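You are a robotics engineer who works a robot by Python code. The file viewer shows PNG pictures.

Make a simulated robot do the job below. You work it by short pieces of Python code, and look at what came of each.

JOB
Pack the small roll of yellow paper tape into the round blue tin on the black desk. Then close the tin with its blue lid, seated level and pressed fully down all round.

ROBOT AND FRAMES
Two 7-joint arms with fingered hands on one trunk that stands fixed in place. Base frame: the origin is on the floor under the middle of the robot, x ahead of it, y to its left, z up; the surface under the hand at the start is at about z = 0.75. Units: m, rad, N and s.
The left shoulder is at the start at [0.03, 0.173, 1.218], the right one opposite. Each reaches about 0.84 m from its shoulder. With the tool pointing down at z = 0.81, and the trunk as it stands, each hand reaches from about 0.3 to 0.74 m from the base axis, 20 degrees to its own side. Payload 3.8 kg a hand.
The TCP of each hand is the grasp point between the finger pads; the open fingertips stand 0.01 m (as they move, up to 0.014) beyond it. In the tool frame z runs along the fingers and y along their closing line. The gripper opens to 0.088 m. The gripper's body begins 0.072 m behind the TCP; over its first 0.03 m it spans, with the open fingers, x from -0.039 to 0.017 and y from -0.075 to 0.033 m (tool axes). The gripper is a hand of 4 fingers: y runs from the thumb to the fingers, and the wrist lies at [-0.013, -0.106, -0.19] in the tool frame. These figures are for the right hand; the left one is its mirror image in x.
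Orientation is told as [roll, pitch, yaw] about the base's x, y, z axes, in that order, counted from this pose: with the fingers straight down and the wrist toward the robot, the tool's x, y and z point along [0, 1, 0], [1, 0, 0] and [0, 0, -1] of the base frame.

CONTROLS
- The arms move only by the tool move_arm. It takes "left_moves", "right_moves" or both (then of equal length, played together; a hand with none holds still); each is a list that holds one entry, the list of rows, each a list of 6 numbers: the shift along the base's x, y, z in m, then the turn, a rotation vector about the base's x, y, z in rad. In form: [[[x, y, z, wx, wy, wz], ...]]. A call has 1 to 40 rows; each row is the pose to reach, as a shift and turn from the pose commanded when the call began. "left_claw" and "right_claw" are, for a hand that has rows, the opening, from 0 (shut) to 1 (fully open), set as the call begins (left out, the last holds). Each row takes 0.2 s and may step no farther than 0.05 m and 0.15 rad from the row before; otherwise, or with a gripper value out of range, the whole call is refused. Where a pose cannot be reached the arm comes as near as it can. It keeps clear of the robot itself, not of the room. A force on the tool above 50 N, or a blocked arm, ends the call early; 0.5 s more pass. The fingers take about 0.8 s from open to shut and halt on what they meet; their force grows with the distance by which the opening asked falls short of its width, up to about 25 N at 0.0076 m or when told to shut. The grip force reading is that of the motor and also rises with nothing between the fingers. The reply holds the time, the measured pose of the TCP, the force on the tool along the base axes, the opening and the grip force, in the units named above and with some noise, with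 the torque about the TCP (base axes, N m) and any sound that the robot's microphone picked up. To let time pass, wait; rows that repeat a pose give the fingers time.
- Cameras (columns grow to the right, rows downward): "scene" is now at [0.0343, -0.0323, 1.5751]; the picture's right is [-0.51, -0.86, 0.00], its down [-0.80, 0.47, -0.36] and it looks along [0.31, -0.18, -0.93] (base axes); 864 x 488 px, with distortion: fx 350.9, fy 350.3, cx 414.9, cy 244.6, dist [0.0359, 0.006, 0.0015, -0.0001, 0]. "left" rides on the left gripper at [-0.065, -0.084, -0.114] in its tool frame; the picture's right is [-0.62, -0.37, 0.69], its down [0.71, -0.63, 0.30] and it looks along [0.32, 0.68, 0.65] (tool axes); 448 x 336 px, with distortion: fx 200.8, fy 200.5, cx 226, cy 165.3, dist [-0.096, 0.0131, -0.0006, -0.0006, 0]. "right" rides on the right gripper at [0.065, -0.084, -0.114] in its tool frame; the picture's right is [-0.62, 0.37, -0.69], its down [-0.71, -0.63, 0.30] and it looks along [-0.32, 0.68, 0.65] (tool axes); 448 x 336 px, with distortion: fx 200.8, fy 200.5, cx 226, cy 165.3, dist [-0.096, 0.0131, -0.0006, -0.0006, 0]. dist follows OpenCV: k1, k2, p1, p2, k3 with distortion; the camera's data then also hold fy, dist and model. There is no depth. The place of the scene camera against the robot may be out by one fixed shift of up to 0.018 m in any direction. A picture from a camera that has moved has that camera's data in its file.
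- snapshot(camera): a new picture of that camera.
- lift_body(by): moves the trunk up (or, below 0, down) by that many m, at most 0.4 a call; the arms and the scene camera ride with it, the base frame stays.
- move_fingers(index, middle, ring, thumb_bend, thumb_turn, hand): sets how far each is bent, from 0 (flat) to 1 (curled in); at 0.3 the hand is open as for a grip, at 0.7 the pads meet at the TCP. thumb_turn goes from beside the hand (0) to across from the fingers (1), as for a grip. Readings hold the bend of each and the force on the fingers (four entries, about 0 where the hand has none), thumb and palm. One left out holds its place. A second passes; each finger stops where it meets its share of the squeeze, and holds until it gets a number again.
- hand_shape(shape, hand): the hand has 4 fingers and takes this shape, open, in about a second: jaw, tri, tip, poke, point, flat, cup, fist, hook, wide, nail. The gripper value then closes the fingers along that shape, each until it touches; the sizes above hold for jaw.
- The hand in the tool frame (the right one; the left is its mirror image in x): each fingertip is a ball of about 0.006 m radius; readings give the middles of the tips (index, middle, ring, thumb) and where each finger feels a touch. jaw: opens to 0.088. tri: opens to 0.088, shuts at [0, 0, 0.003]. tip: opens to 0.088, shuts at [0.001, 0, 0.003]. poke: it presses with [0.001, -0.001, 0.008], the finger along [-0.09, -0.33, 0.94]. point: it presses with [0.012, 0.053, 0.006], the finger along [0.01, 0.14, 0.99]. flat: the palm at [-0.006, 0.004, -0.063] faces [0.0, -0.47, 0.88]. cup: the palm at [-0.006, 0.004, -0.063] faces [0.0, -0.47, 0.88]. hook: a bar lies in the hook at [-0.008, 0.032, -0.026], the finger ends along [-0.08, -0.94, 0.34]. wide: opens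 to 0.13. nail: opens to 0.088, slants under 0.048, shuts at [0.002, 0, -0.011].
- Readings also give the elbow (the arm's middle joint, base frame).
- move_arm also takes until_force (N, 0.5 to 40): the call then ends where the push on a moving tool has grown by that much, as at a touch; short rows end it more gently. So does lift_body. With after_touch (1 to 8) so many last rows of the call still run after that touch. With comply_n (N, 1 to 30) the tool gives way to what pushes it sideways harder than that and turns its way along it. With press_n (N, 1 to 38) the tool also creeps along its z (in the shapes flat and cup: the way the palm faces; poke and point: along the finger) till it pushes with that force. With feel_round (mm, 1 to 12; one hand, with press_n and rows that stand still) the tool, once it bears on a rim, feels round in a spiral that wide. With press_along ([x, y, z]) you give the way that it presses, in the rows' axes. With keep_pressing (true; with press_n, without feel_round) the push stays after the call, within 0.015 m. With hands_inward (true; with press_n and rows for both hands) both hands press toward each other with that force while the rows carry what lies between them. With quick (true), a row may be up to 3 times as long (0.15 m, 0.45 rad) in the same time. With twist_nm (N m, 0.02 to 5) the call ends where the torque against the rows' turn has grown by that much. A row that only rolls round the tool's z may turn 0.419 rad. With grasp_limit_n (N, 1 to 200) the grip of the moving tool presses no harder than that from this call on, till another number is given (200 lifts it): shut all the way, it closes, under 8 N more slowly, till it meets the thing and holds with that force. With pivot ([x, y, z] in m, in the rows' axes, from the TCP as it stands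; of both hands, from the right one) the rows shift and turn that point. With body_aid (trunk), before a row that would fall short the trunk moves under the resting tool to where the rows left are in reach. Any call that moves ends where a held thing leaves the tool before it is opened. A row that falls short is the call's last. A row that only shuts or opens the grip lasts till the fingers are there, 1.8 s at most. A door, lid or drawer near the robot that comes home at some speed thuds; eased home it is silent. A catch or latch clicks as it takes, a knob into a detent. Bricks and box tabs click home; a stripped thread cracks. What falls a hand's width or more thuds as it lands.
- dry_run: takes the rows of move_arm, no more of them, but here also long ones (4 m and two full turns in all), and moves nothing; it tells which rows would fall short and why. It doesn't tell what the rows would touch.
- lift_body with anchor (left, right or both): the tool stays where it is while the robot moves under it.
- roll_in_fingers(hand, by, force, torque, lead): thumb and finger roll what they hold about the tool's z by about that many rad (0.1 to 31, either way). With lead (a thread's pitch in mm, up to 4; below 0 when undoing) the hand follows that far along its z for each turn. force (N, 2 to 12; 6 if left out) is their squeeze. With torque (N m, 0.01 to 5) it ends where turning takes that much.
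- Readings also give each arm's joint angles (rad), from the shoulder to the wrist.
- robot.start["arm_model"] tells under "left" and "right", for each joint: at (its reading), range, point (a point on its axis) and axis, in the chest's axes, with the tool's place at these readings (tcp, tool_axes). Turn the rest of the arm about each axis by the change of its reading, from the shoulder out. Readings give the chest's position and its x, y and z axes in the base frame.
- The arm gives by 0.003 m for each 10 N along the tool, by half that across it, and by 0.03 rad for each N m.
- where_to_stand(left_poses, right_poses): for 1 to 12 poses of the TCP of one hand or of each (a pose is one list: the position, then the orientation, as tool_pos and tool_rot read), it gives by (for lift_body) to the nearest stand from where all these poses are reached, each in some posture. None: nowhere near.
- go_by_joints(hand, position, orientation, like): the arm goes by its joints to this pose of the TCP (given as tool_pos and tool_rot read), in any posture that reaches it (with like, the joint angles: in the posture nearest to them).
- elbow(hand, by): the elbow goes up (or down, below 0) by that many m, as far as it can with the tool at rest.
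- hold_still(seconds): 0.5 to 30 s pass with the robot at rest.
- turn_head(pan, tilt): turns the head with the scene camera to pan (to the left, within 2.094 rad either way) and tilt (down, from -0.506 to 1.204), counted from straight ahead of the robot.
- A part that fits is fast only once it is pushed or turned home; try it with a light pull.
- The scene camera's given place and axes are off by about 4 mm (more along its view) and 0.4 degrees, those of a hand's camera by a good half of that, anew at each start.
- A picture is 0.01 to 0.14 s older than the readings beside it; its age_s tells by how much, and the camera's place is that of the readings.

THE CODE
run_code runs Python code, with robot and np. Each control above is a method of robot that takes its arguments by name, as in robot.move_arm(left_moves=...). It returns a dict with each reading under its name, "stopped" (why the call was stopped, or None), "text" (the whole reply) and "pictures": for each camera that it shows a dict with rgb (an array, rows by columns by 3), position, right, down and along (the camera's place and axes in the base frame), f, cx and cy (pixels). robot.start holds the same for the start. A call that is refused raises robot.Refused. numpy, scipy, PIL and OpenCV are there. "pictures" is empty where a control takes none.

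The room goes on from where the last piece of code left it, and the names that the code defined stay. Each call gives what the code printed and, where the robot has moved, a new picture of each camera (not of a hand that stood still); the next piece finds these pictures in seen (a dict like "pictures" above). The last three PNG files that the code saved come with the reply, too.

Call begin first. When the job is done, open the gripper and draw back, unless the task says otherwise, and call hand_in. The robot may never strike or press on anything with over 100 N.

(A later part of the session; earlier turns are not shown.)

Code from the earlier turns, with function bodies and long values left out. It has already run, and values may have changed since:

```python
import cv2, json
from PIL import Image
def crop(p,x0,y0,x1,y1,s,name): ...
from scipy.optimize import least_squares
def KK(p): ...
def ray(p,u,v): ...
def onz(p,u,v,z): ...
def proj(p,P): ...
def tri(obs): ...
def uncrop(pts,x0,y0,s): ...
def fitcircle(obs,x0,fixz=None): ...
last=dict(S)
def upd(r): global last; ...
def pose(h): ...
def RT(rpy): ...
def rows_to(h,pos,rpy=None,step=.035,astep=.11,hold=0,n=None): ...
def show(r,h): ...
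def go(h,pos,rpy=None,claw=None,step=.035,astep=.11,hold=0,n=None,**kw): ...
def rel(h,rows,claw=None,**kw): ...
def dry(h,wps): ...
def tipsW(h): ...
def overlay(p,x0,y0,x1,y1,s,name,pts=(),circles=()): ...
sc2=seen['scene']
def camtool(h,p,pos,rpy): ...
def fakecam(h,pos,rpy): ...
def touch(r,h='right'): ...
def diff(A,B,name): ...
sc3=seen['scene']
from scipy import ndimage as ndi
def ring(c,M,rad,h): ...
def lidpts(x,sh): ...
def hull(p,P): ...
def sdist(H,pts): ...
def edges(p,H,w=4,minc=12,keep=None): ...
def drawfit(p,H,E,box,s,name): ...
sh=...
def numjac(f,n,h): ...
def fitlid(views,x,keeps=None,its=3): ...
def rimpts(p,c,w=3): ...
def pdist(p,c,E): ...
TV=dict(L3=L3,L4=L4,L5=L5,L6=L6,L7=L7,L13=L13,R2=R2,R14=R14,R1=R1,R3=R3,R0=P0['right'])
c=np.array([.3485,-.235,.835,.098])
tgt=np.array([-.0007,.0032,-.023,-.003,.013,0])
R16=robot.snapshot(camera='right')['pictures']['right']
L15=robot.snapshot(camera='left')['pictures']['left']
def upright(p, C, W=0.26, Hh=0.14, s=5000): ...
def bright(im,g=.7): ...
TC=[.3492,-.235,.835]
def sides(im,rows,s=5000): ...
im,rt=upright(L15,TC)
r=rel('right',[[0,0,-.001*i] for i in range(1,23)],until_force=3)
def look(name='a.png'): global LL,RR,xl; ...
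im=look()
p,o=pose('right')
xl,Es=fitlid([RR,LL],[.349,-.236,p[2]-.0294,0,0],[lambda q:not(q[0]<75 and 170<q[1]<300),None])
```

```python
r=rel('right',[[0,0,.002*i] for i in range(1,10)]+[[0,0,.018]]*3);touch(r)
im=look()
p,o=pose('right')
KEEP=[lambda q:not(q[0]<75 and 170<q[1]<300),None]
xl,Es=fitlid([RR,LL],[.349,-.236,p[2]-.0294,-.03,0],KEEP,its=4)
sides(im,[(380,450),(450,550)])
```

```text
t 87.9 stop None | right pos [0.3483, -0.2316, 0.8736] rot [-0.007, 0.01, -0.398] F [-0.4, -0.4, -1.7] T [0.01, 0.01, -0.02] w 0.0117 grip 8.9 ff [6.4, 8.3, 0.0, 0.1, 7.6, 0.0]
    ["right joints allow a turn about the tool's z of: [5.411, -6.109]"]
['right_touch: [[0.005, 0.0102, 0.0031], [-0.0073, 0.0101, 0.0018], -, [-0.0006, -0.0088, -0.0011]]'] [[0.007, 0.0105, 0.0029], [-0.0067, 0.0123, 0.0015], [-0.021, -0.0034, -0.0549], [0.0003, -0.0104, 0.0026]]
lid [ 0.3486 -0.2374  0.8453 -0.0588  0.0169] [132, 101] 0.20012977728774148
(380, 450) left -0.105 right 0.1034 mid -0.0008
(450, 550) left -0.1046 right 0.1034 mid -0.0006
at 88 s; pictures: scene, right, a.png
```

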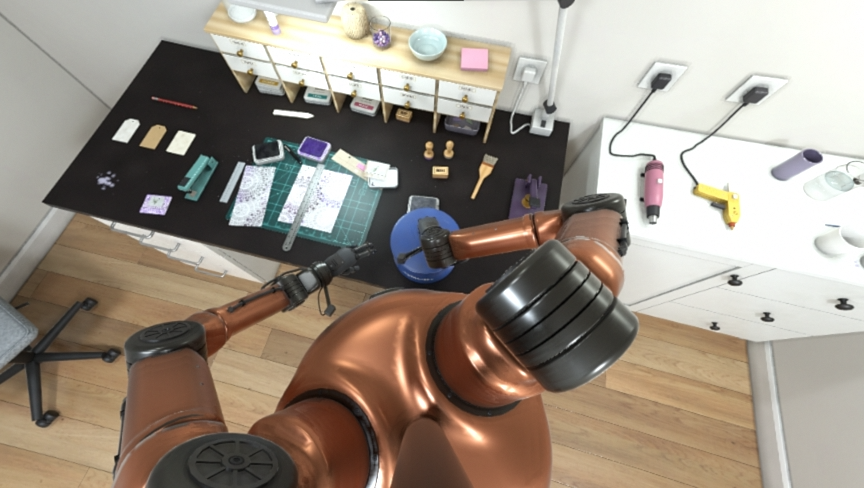

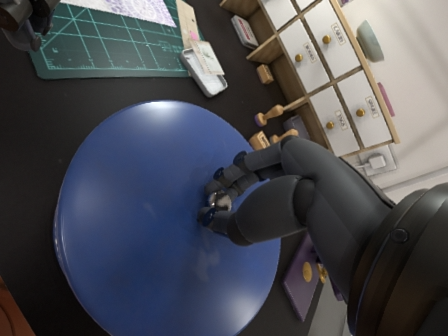

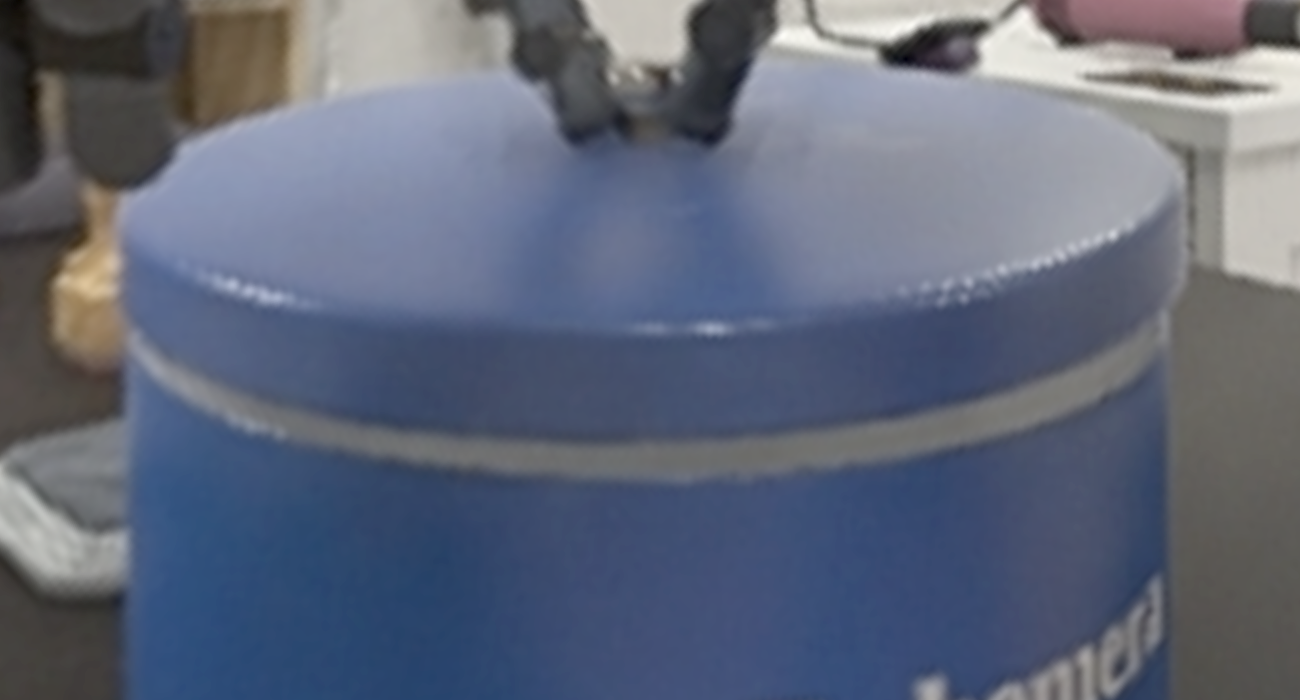

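```python
p,o=pose('right')
tg=np.array([.001,0,-.003,.059,-.017,0])
r=rel('right',[tg*(i+1)/4 for i in range(4)]+[tg]*3,pivot=list(map(float,xl[:3]-p)));touch(r)
im=look();p,o=pose('right')
xl,Es=fitlid([RR,LL],[.349,-.237,p[2]-.029,0,0],KEEP,its=4)
sides(im,[(205,250),(380,450),(450,550)])
SC=robot.snapshot(camera='scene')['pictures']['scene']
print(SC['position'],sc3['position'],sc2['position'])
def scene_tin(p):
    c=np.array([.345,-.24,.835,.0976])
    for it in range(3):
        H=hull(p,np.vstack([ring(c[:3],np.eye(3),c[3],0)]));E=rimpts(p,c,w=3)
        f=lambda y:pdist(p,np.r_[y[:2],.835,y[2]],E)
        o=least_squares(f,c[[0,1,3]],loss='cauchy',f_scale=.4,x_scale=.001,jac=numjac(f,3,[3e-4]*3));c[[0,1,3]]=o.x
    print('tin',c,len(E),np.median(abs(o.fun)));return c,E
def scene_lid(p,xl):
    x=xl.copy();x[:2]+=[-.004,-.005]
    for it in range(3):
        E=edges(p,hull(p,lidpts(x,sh)),w=3,keep=lambda q:q[1]<255)
        f=lambda y:sdist(hull(p,lidpts(np.r_[y[:2],x[2:]],sh)),E)
        o=least_squares(f,x[:2],loss='cauchy',f_scale=.4,x_scale=.001,jac=numjac(f,2,[3e-4]*2));x[:2]=o.x
    print('lid in scene',x,len(E),np.median(abs(o.fun)));return x,E
ct,Et=scene_tin(sc3);scene_tin(sc2)
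xs,El=scene_lid(SC,xl)
drawfit(sc3,hull(sc3,ring(ct[:3],np.eye(3),ct[3],0)),Et,(380,200,470,290),9,'b.png')
drawfit(SC,hull(SC,lidpts(xs,sh)),El,(380,200,470,290),9,'c.png')
```

```text
t 89.4 stop None | right pos [0.3504, -0.2317, 0.871] rot [0.054, 0.022, -0.4] F [0.0, 0.9, -1.0] T [0.0, 0.02, -0.04] w 0.0117 grip 9.6 ff [6.2, 8.4, 0.1, 0.0, 7.8, 0.0]
    ["right joints allow a turn about the tool's z of: [5.411, -5.934]"]
['right_touch: [[0.0046, 0.0099, 0.0023], [-0.0073, 0.0095, 0.0017], -, [0.0007, -0.0086, -0.0006]]'] [[0.007, 0.0105, 0.0029], [-0.0067, 0.0123, 0.0015], [-0.021, -0.0034, -0.0549], [0.0003, -0.0104, 0.0026]]
lid [ 0.3492 -0.2365  0.8423  0.0048  0.0082] [133, 105] 0.2083334224099715
(205, 250) left -0.1078 right 0.105 mid -0.0014
(380, 450) left -0.1048 right 0.1036 mid -0.0006
(450, 550) left -0.1044 right 0.1036 mid -0.0004
[ 0.0348 -0.032   1.7737] [ 0.0345 -0.0322  1.7739] [ 0.0346 -0.0319  1.7722]
tin [ 0.3414 -0.2471  0.835   0.096 ] 67 0.14871287069475547
tin [ 0.341  -0.2469  0.835   0.0962] 62 0.14645242995726293
lid in scene [ 0.3417 -0.2457  0.8423  0.0048  0.0082] 31 0.19660305727145527
at 89 s; pictures: scene, right, a.png, b.png, c.png
```

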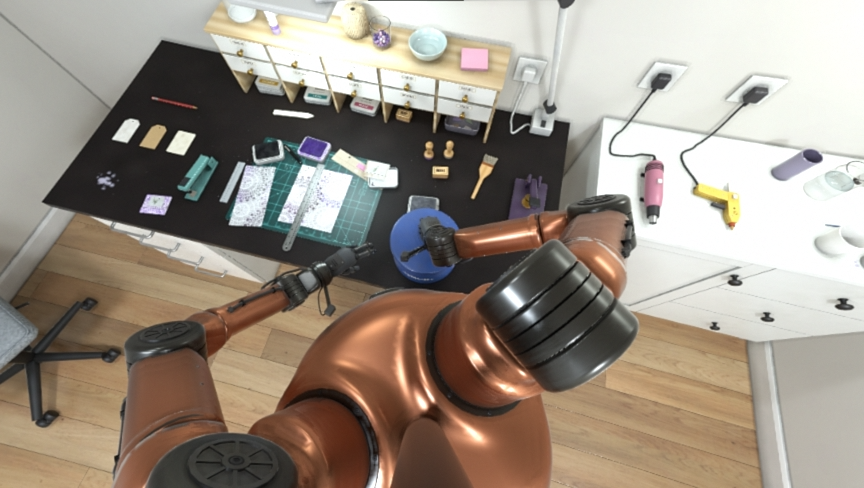

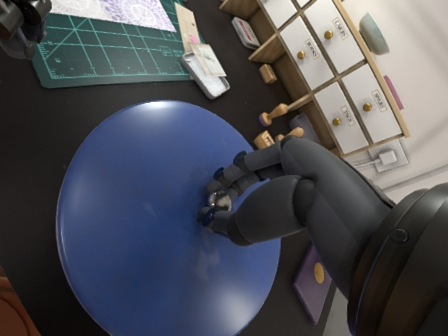

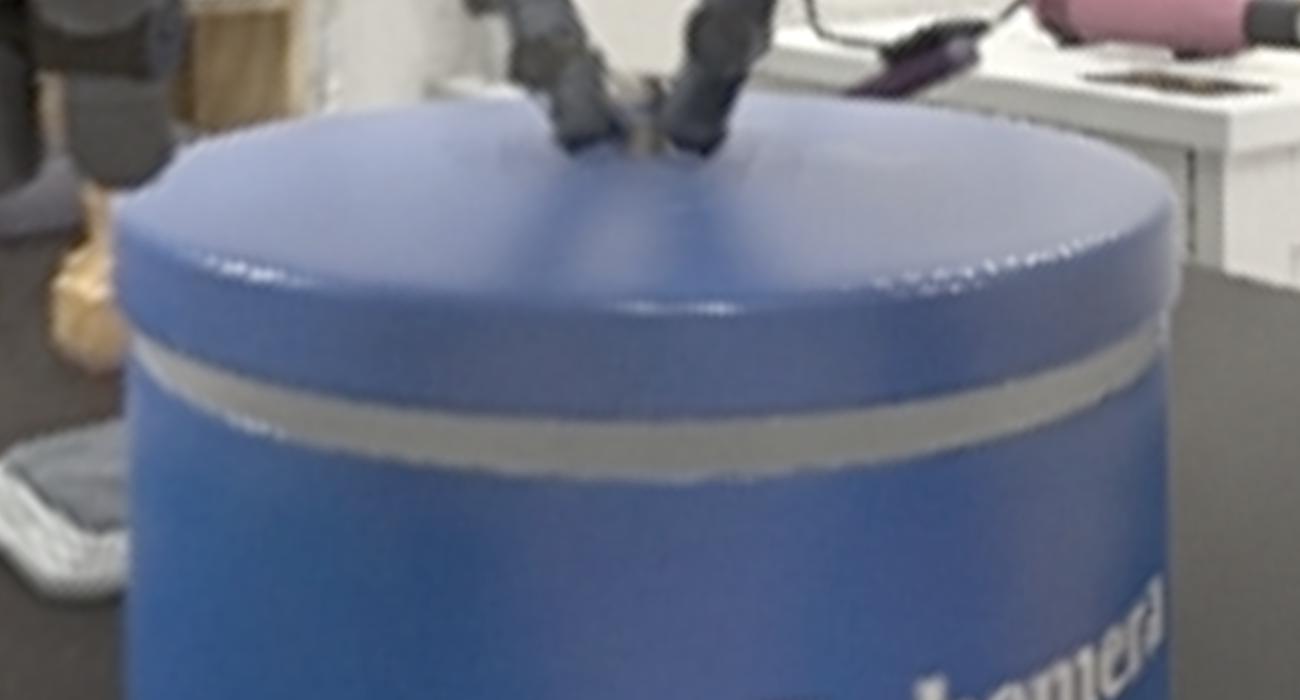

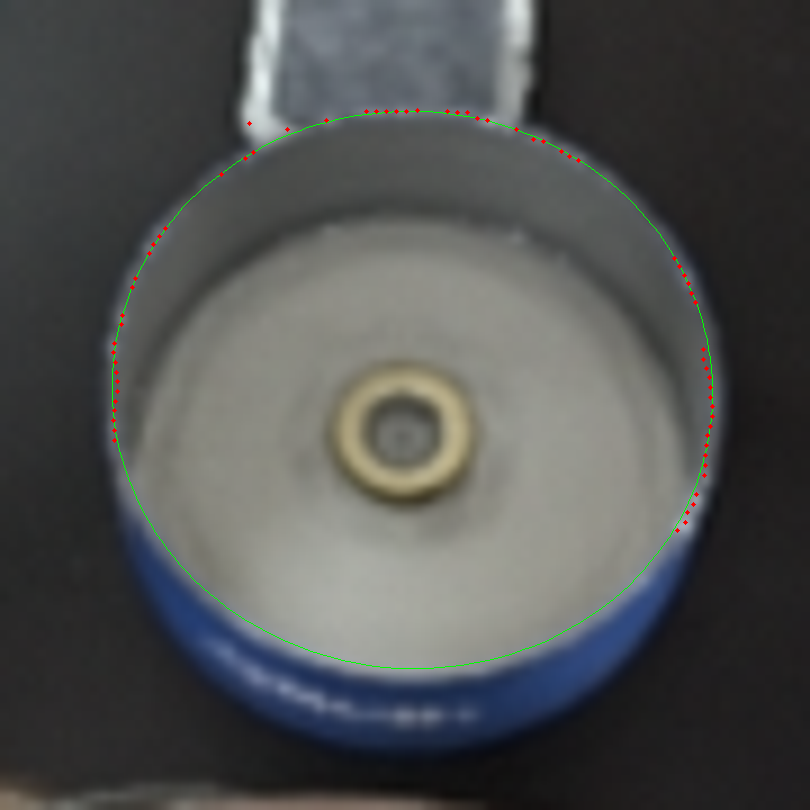

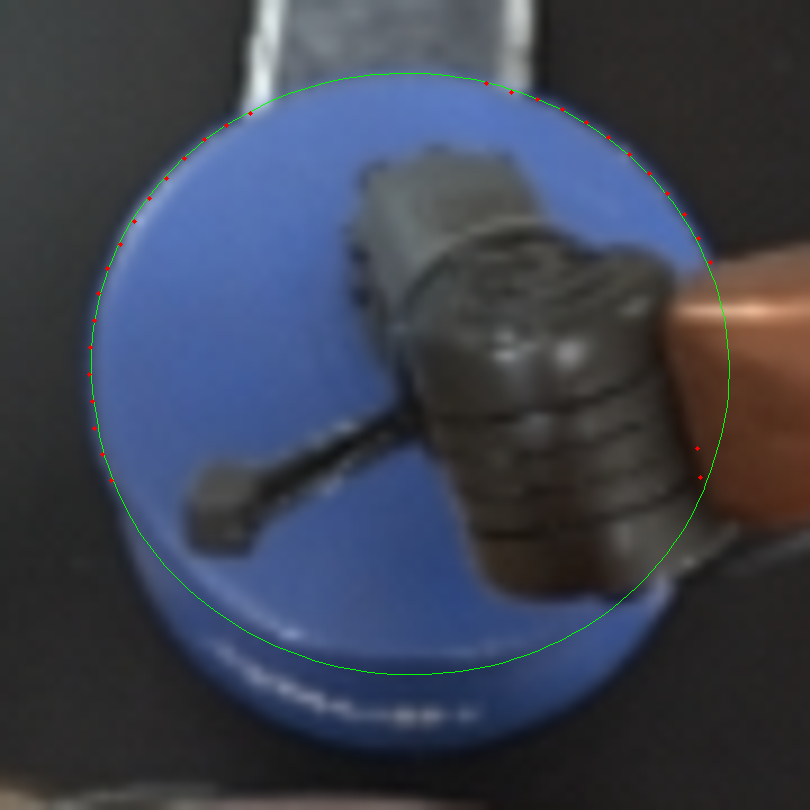

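```python
p,o=pose('right')
tg=np.array([-.0007,-.0014,-.004,-.003,-.008,0])
r=rel('right',[tg*(i+1)/2 for i in range(2)]+[tg]*3,pivot=list(map(float,xl[:3]-p)))
def measure():
    global xl,im,SC
    im=look();p,o=pose('right')
    xl,Es=fitlid([RR,LL],[.349,-.237,p[2]-.029,0,0],KEEP,its=4)
    z=xl[2]
    a=int(280-(z+.012-.835)*5000)+20
    sides(im,[(a,a+40),(450,550)])
    SC=robot.snapshot(camera='scene')['pictures']['scene']
    xs,El=scene_lid(SC,xl);d=xs[:2]-[.3412,-.247];print('scene offset',d,'lateral',d@[.51,.86])
measure()
```

```text
t 90.5 stop None | right pos [0.3484, -0.2341, 0.8662] rot [0.053, 0.013, -0.4] F [0.2, -0.9, -1.5] T [0.01, 0.01, 0.01] w 0.0114 grip 9.5 ff [3.2, 8.3, 0.0, 0.1, 8.1, 0.0]
    ["right joints allow a turn about the tool's z of: [5.411, -6.109]"]
lid [ 0.3498 -0.2363  0.838   0.0343 -0.0008] [130, 103] 0.20474934991310417
(224, 264) left -0.1064 right 0.1056 mid -0.0004
(450, 550) left -0.1044 right 0.1036 mid -0.0004
lid in scene [ 0.3414 -0.247   0.838   0.0343 -0.0008] 31 0.1731539490650693
scene offset [0.0002 0.    ] lateral 0.0001080920083249165
at 91 s; pictures: scene, right, a.png
```

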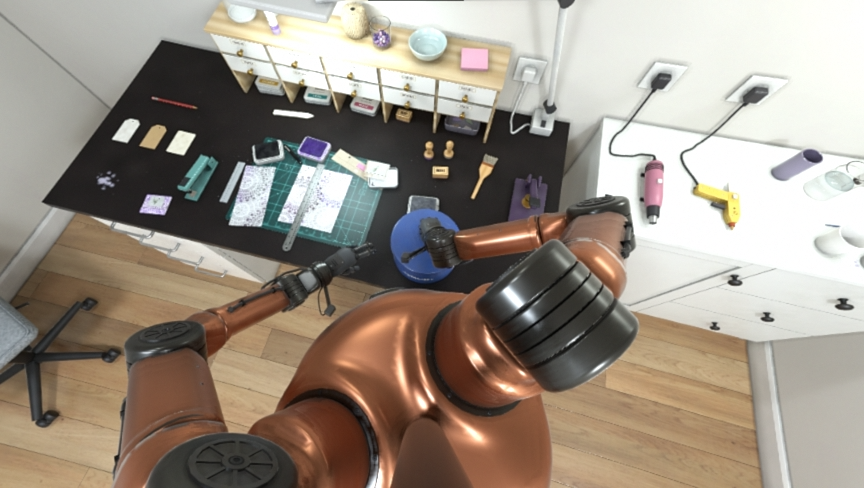

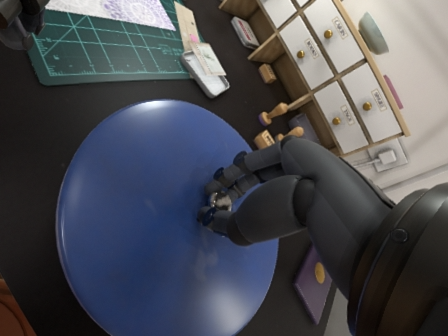

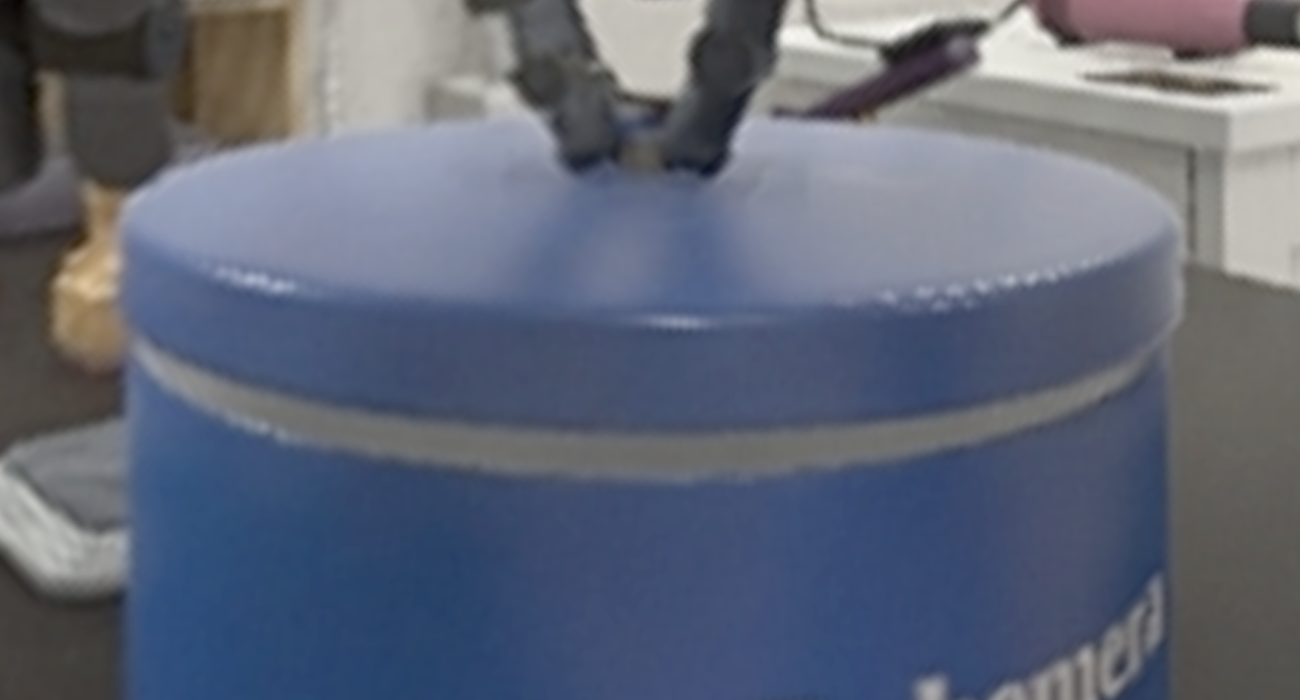

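```python
p,o=pose('right')
tg=np.array([0,0,.0005,-.034,0,0])
r=rel('right',[tg*(i+1)/3 for i in range(3)]+[tg]*4,pivot=list(map(float,xl[:3]-p)));touch(r)
measure()
```

```text
t 92.0 stop None | right pos [0.3476, -0.2328, 0.8661] rot [0.025, -0.001, -0.401] F [0.2, 0.5, -1.4] T [-0.03, 0.03, 0.03] w 0.0105 grip 9.1 ff [2.9, 8.0, 0.1, 0.1, 8.7, 0.0]
    ["right joints allow a turn about the tool's z of: [5.411, -6.109]"]
['right_touch: [[0.0046, 0.0099, -0.0003], [-0.008, 0.0098, 0.0028], -, [0.0005, -0.0085, -0.0005]]'] [[0.007, 0.0105, 0.0029], [-0.0097, 0.0119, 0.0034], [-0.021, -0.0034, -0.0549], [0.0018, -0.0112, 0.0015]]
lid [ 0.3489 -0.2372  0.837   0.0082 -0.0068] [131, 71] 0.2942922543004924
(230, 270) left -0.1068 right 0.1052 mid -0.0008
(450, 550) left -0.1044 right 0.1036 mid -0.0004
lid in scene [ 0.3418 -0.2471  0.837   0.0082 -0.0068] 29 0.20599677677432782
scene offset [ 0.0006 -0.0001] lateral 0.0001988424892709484
at 92 s; pictures: scene, a.png
```

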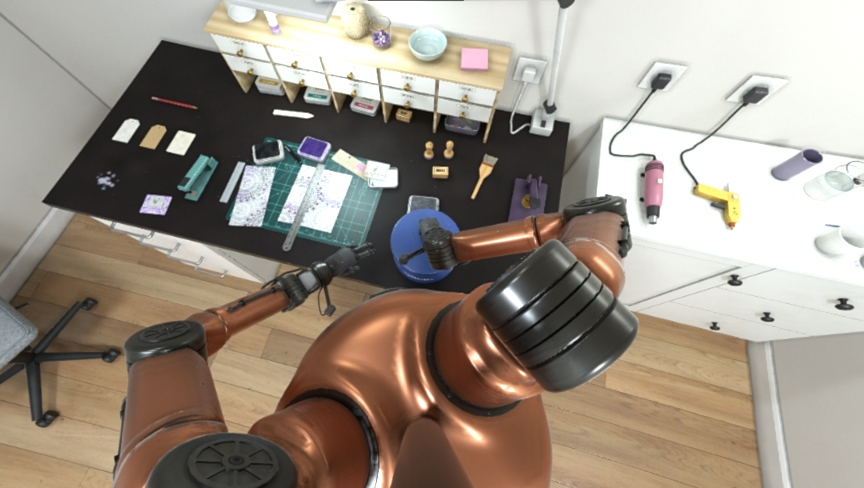

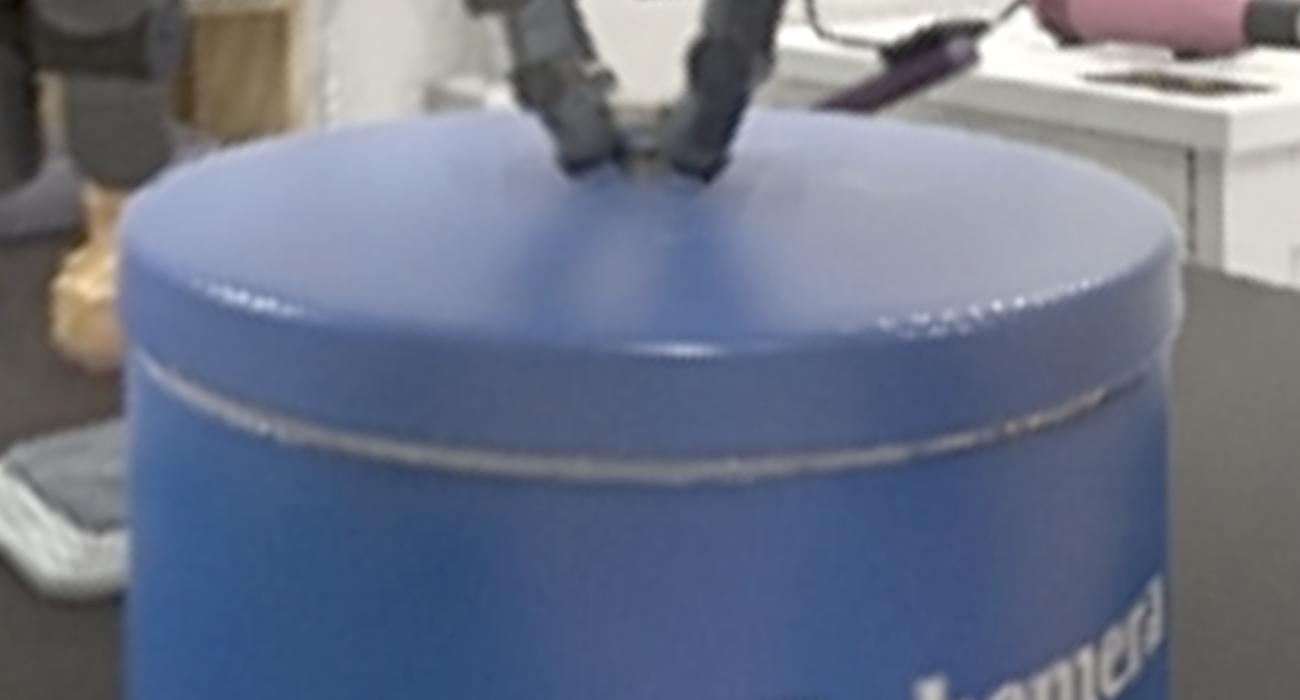

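```python
r=rel('right',[[-.0003,-.0003,-.001*i] for i in range(1,7)],until_force=4);touch(r)
measure()
```

```text
t 93.5 stop None | right pos [0.3495, -0.2342, 0.86] rot [0.025, -0.001, -0.401] F [-0.9, -0.2, -1.6] T [-0.01, -0.01, 0.01] w 0.0108 grip 8.6 ff [4.8, 8.9, 0.1, 0.0, 8.7, 0.0]
    ["right joints allow a turn about the tool's z of: [5.411, -6.109]"]
['right_touch: [[0.0046, 0.0106, 0.0021], [-0.008, 0.0104, 0.0038], -, [0.0004, -0.0088, -0.0007]]'] [[0.007, 0.0105, 0.0029], [-0.0071, 0.0115, 0.0039], [-0.021, -0.0034, -0.0549], [-0.0004, -0.0107, 0.0019]]
lid [ 0.3491 -0.238   0.8325  0.0208 -0.0168] [133, 56] 0.300588085108895
(252, 292) left -0.1064 right 0.1054 mid -0.0005
(450, 550) left -0.1046 right 0.1034 mid -0.0006
lid in scene [ 0.3414 -0.2473  0.8325  0.0208 -0.0168] 30 0.20321596871244976
scene offset [ 0.0002 -0.0003] lateral -9.956540385763546e-05
at 94 s; pictures: scene, right, a.png
```

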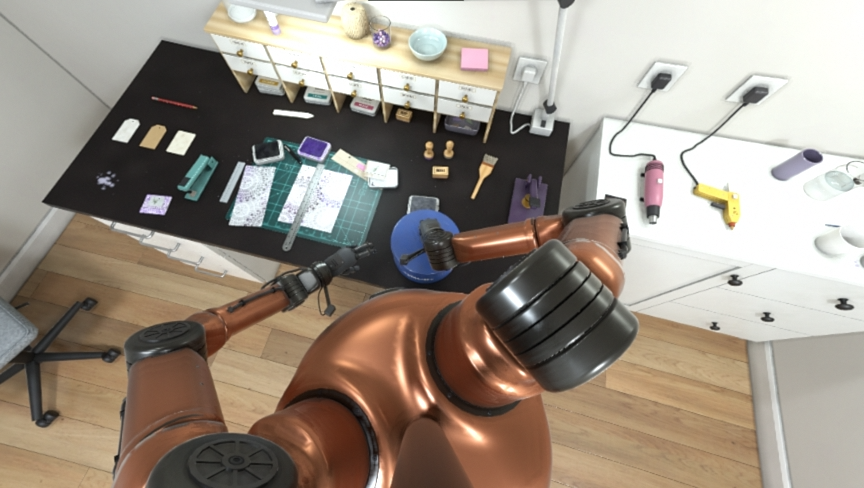

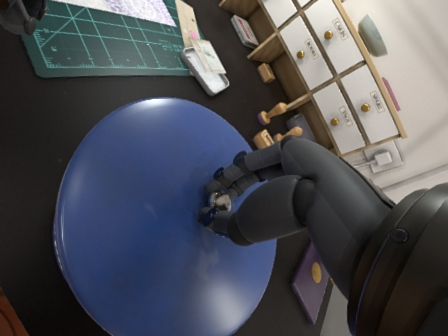

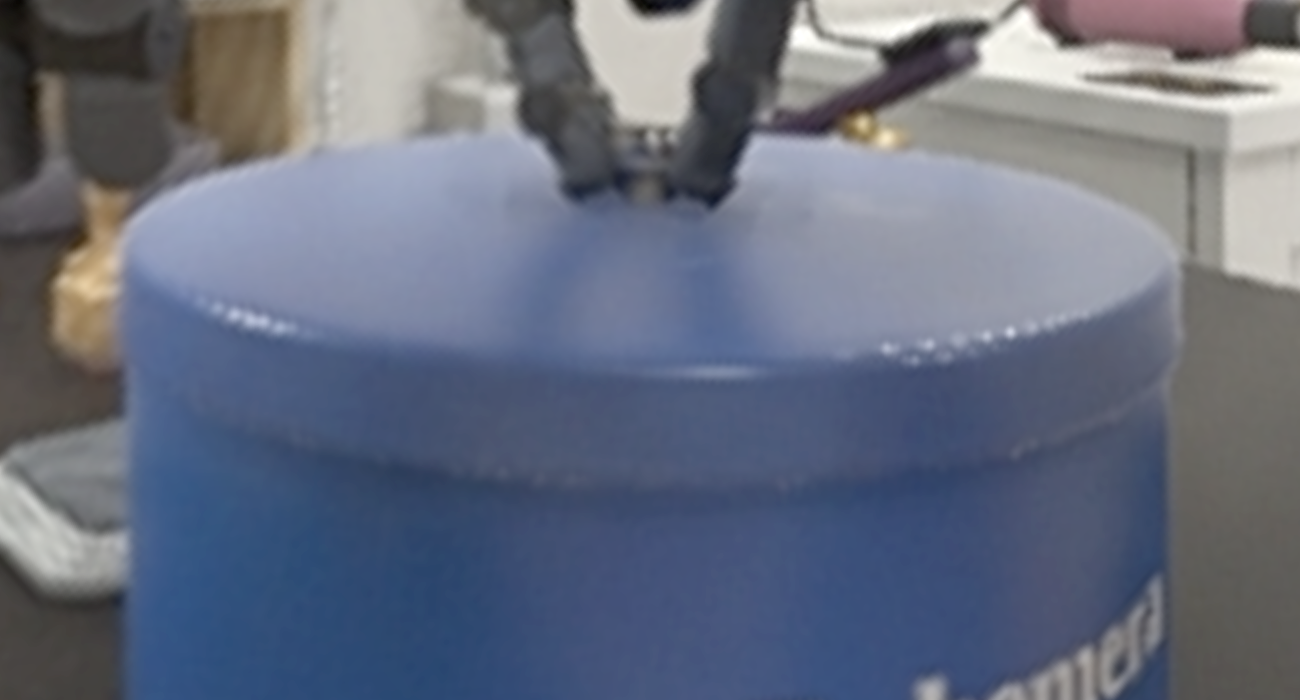

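```python
r=rel('right',[[.0005,.0007,0],[.0005,.0007,0],[.0005,.0007,-.001],[.0005,.0007,-.002],[.0005,.0007,-.002],[.0005,.0007,-.002]],until_force=4);touch(r)
measure()
```

```text
t 94.9 stop None | right pos [0.3477, -0.2315, 0.8593] rot [0.025, -0.001, -0.401] F [-0.5, -0.4, -0.7] T [0.0, -0.03, -0.02] w 0.0118 grip 9.4 ff [4.7, 7.3, 0.0, 0.1, 8.9, 0.1]
    ["right joints allow a turn about the tool's z of: [5.411, -6.109]"]
['right_touch: [[0.0048, 0.0101, 0.0031], [-0.0078, 0.0085, 0.0024], -, [0.0003, -0.0092, -0.0002]]'] [[0.007, 0.0105, 0.0029], [-0.0091, 0.0116, 0.0026], [-0.021, -0.0034, -0.0549], [-0.0004, -0.0107, 0.0019]]
lid [ 0.348  -0.2371  0.8307 -0.005  -0.0005] [130, 54] 0.20595600054811736
(261, 301) left -0.1062 right 0.1064 mid 0.0001
(450, 550) left -0.1044 right 0.1036 mid -0.0004
lid in scene [ 0.3405 -0.2467  0.8307 -0.005  -0.0005] 29 0.1955827707765028
scene offset [-0.0007  0.0003] lateral -9.176840693605138e-05
at 95 s; pictures: scene, a.png
```

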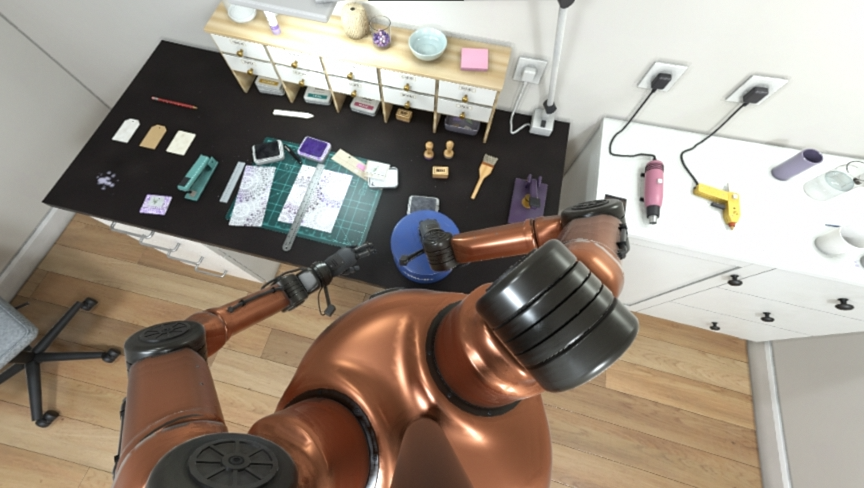

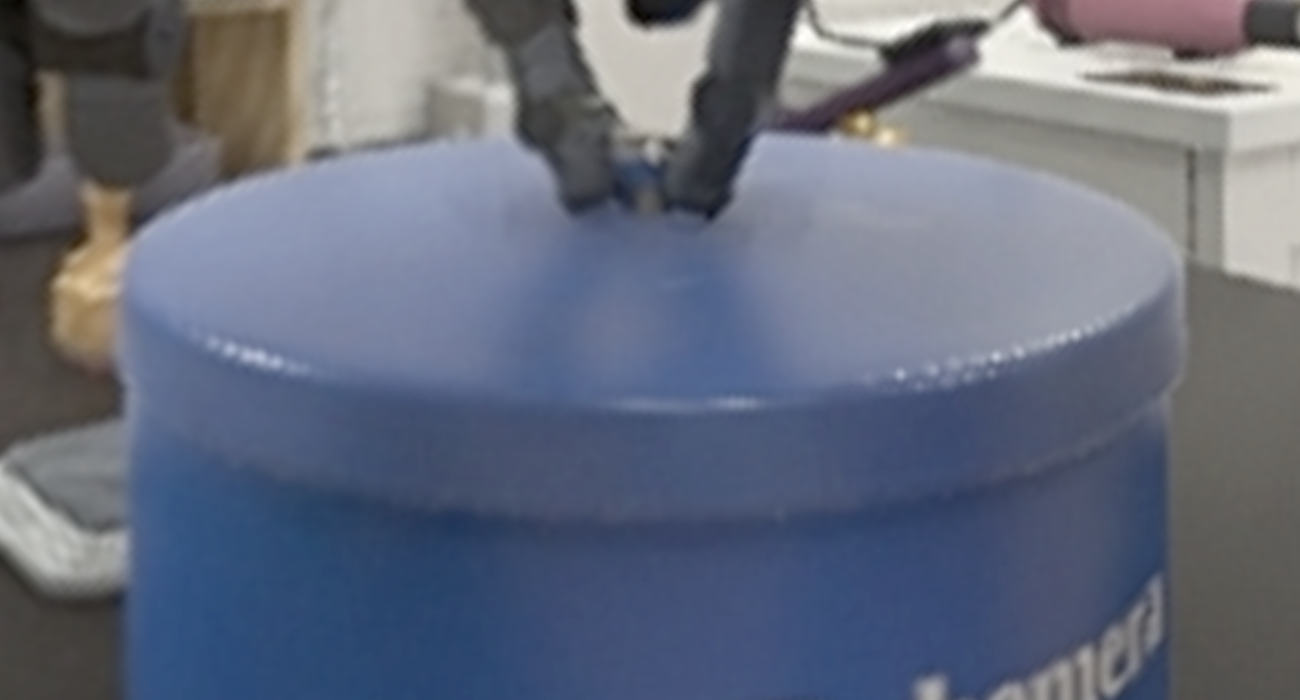

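```python
r=rel('right',[[.0002,0,-.001*i] for i in range(1,15)],until_force=6);touch(r)
measure()
```

```text
t 98.1 stop stopped in row 13 (right hand): the force on the tool changed by as much as was asked; the commanded pose now lies on the row's line, as far along as the tool got | right pos [0.349, -0.2324, 0.848] rot [0.024, 0.0, -0.401] F [-0.5, -0.9, 1.2] T [0.06, 0.02, -0.06] w 0.0106 grip 9.1 ff [5.5, 10.7, 0.0, 0.0, 11.7, 0.1]
    ["right joints allow a turn about the tool's z of: [5.411, -6.109]", 'heard: snap', "stopped in row 13 (right hand): the force on the tool changed by as much as was asked; the commanded pose now lies on the row's line, as far along as the tool got"]
['right_touch: [[0.0054, 0.0101, 0.0033], [-0.0066, 0.0098, 0.0021], -, [0.0001, -0.0096, 0.0022]]'] [[0.007, 0.0105, 0.0029], [-0.0084, 0.012, 0.0032], [-0.021, -0.0034, -0.0549], [-0.0004, -0.0107, 0.0019]]
lid [ 0.3496 -0.2372  0.82    0.0016  0.0004] [131, 52] 0.20109368766723715
(315, 355) left -0.1068 right 0.1056 mid -0.0006
(450, 550) left -0.1044 right 0.1038 mid -0.0003
lid in scene [ 0.3414 -0.2471  0.82    0.0016  0.0004] 29 0.18254457514618824
scene offset [ 0.0002 -0.0001] lateral 5.4048921920973876e-05
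at 98 s; pictures: scene, right, a.png
```

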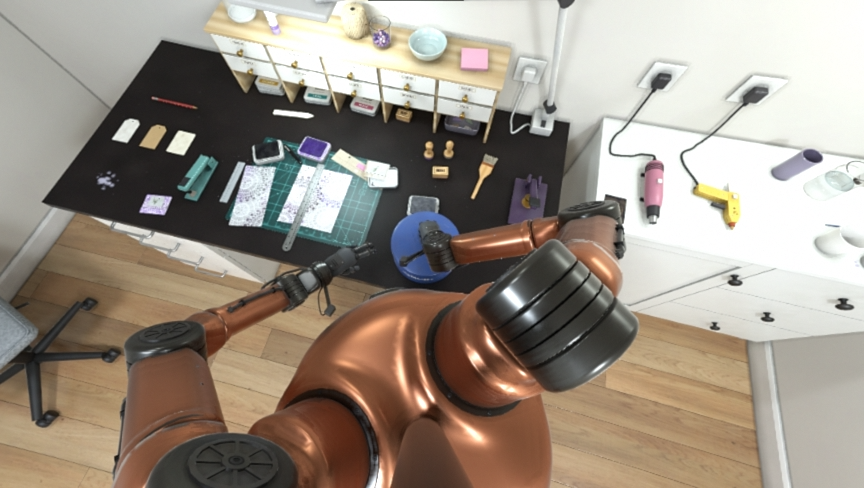

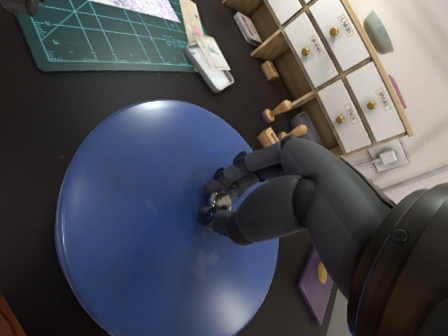

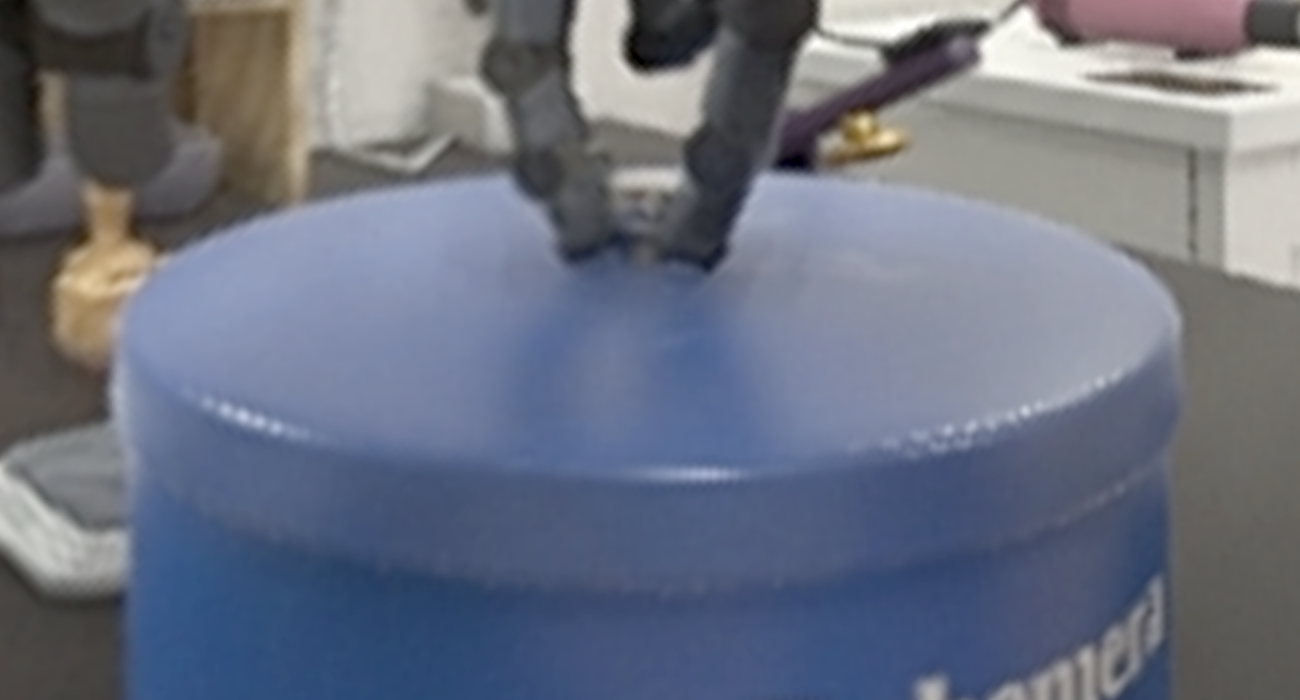

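```python
imA=im.copy();LA=LL
r=rel('right',[[0,0,0]]*12,press_n=22,press_along=[0,0,-1]);touch(r)
measure()
```

```text
t 100.7 stop None | right pos [0.3492, -0.2322, 0.8478] rot [0.025, -0.005, -0.402] F [-2.1, -2.3, 18.6] T [0.02, 0.05, 0.0] w 0.0111 grip 9.2 ff [7.2, 14.5, 0.0, 0.0, 21.5, 0.0]
    ["right joints allow a turn about the tool's z of: [5.411, -6.109]"]
['right_touch: [[0.0058, 0.0102, 0.0052], [-0.0096, 0.0101, 0.0049], -, [0.0014, -0.0108, 0.0058]]'] [[0.007, 0.0105, 0.0029], [-0.0084, 0.012, 0.0032], [-0.021, -0.0034, -0.0549], [-0.0004, -0.0107, 0.0019]]
lid [ 0.3494 -0.2372  0.8198 -0.0006 -0.001 ] [131, 54] 0.2914410016272261
(316, 356) left -0.1078 right 0.1038 mid -0.002
(450, 550) left -0.1056 right 0.1022 mid -0.0017
lid in scene [ 0.3419 -0.2472  0.8198 -0.0006 -0.001 ] 29 0.1872347450758753
scene offset [ 0.0007 -0.0002] lateral 0.00019878941839464648
at 101 s; pictures: scene, a.png
```

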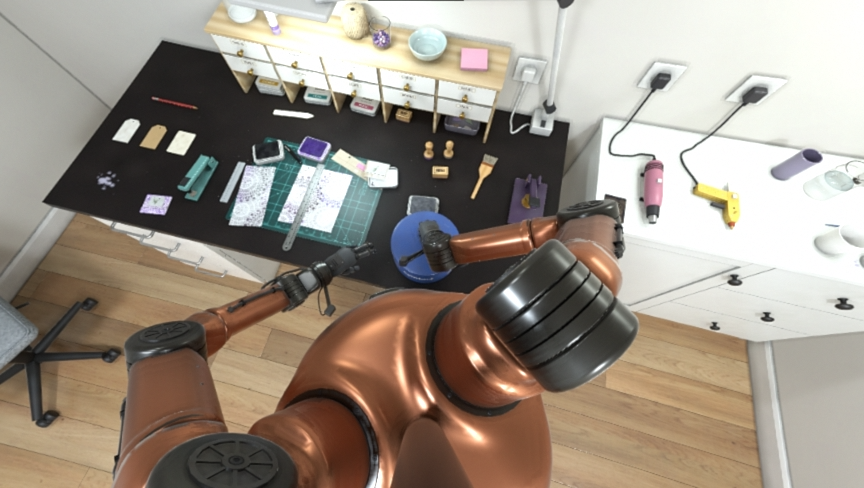

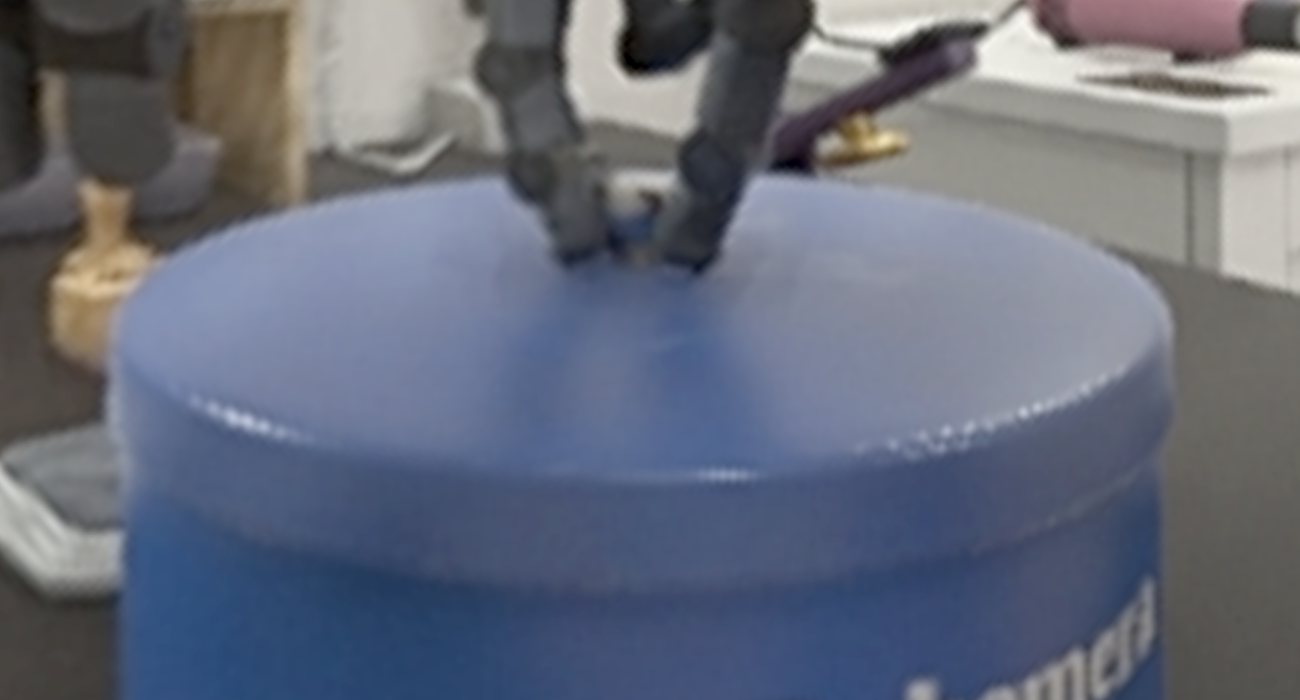

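```python
r=upd(robot.hold_still(seconds=.5));show(r,'right')
for i in range(8):
    if last['right_force'][2]<2.5: break
    r=rel('right',[[0,0,float(min(.003,max(.001,(last['right_force'][2]-1)*.0003)))]]*2)
r=rel('right',[[0,0,.0008]]*4,claw=.5)
r=rel('right',[[0,0,.005],[0,0,.012],[0,0,.025],[0,0,.04],[0,0,.04]])
RR=robot.snapshot(camera='right')['pictures']['right'];LL=robot.snapshot(camera='left')['pictures']['left']
xl,Es=fitlid([RR,LL],xl,KEEP,its=3)
im,rt=upright(LL,TC);Image.fromarray(bright(im)).save('a.png')
```

```text
t 101.2 stop None | right pos [0.3493, -0.2322, 0.8478] rot [0.026, -0.004, -0.399] F [-2.6, -3.0, 18.9] T [0.04, 0.13, -0.02] w 0.0111 grip 8.9 ff [7.0, 14.5, 0.0, 0.0, 22.9, 0.0]
t 101.7 stop None | right pos [0.3492, -0.2322, 0.8478] rot [0.026, -0.002, -0.399] F [-0.3, -1.5, 9.9] T [0.02, 0.06, -0.03] w 0.011 grip 8.9 ff [6.3, 13.9, 0.1, 0.0, 16.6, 0.0]
    ["right joints allow a turn about the tool's z of: [5.411, -6.109]"]
t 102.2 stop None | right pos [0.3491, -0.2322, 0.8479] rot [0.026, -0.002, -0.399] F [-0.2, -1.8, 5.8] T [-0.04, 0.0, -0.01] w 0.011 grip 9.4 ff [5.4, 14.1, 0.0, 0.1, 13.2, 0.1]
    ["right joints allow a turn about the tool's z of: [5.411, -6.109]"]
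t 102.7 stop None | right pos [0.3492, -0.2323, 0.8479] rot [0.026, -0.002, -0.399] F [-0.8, -0.8, 3.1] T [-0.02, 0.01, 0.01] w 0.0109 grip 8.6 ff [5.0, 13.6, 0.1, 0.0, 12.4, 0.1]
    ["right joints allow a turn about the tool's z of: [5.411, -6.109]"]
t 103.2 stop None | right pos [0.349, -0.2321, 0.8479] rot [0.022, 0.0, -0.4] F [1.3, -2.8, 0.5] T [-0.06, -0.02, 0.01] w 0.0108 grip 8.7 ff [4.6, 14.5, 0.1, 0.0, 10.2, 0.0]
    ["right joints allow a turn about the tool's z of: [5.411, -6.109]"]
t 105.0 stop None | right pos [0.3495, -0.2318, 0.8504] rot [0.025, 0.0, -0.401] F [-0.1, 0.4, 0.6] T [-0.01, 0.01, 0.02] w 0.0443 grip 0.1 ff [0.1, 0.1, 0.1, 0.0, 0.0, 0.0]
    ["right joints allow a turn about the tool's z of: [5.411, -6.109]"]
t 106.4 stop None | right pos [0.3479, -0.2322, 0.8924] rot [0.025, 0.0, -0.401] F [0.9, 0.2, -0.3] T [0.03, 0.0, 0.02] w 0.0443 grip 0.1 ff [0.1, 0.1, 0.0, 0.0, 0.0, 0.0]
    ["right joints allow a turn about the tool's z of: [5.411, -6.109]"]
lid [ 0.3494 -0.236   0.8198 -0.0201 -0.002 ] [118, 61] 0.36345310329569624
at 106 s; pictures: scene, right, a.png
```

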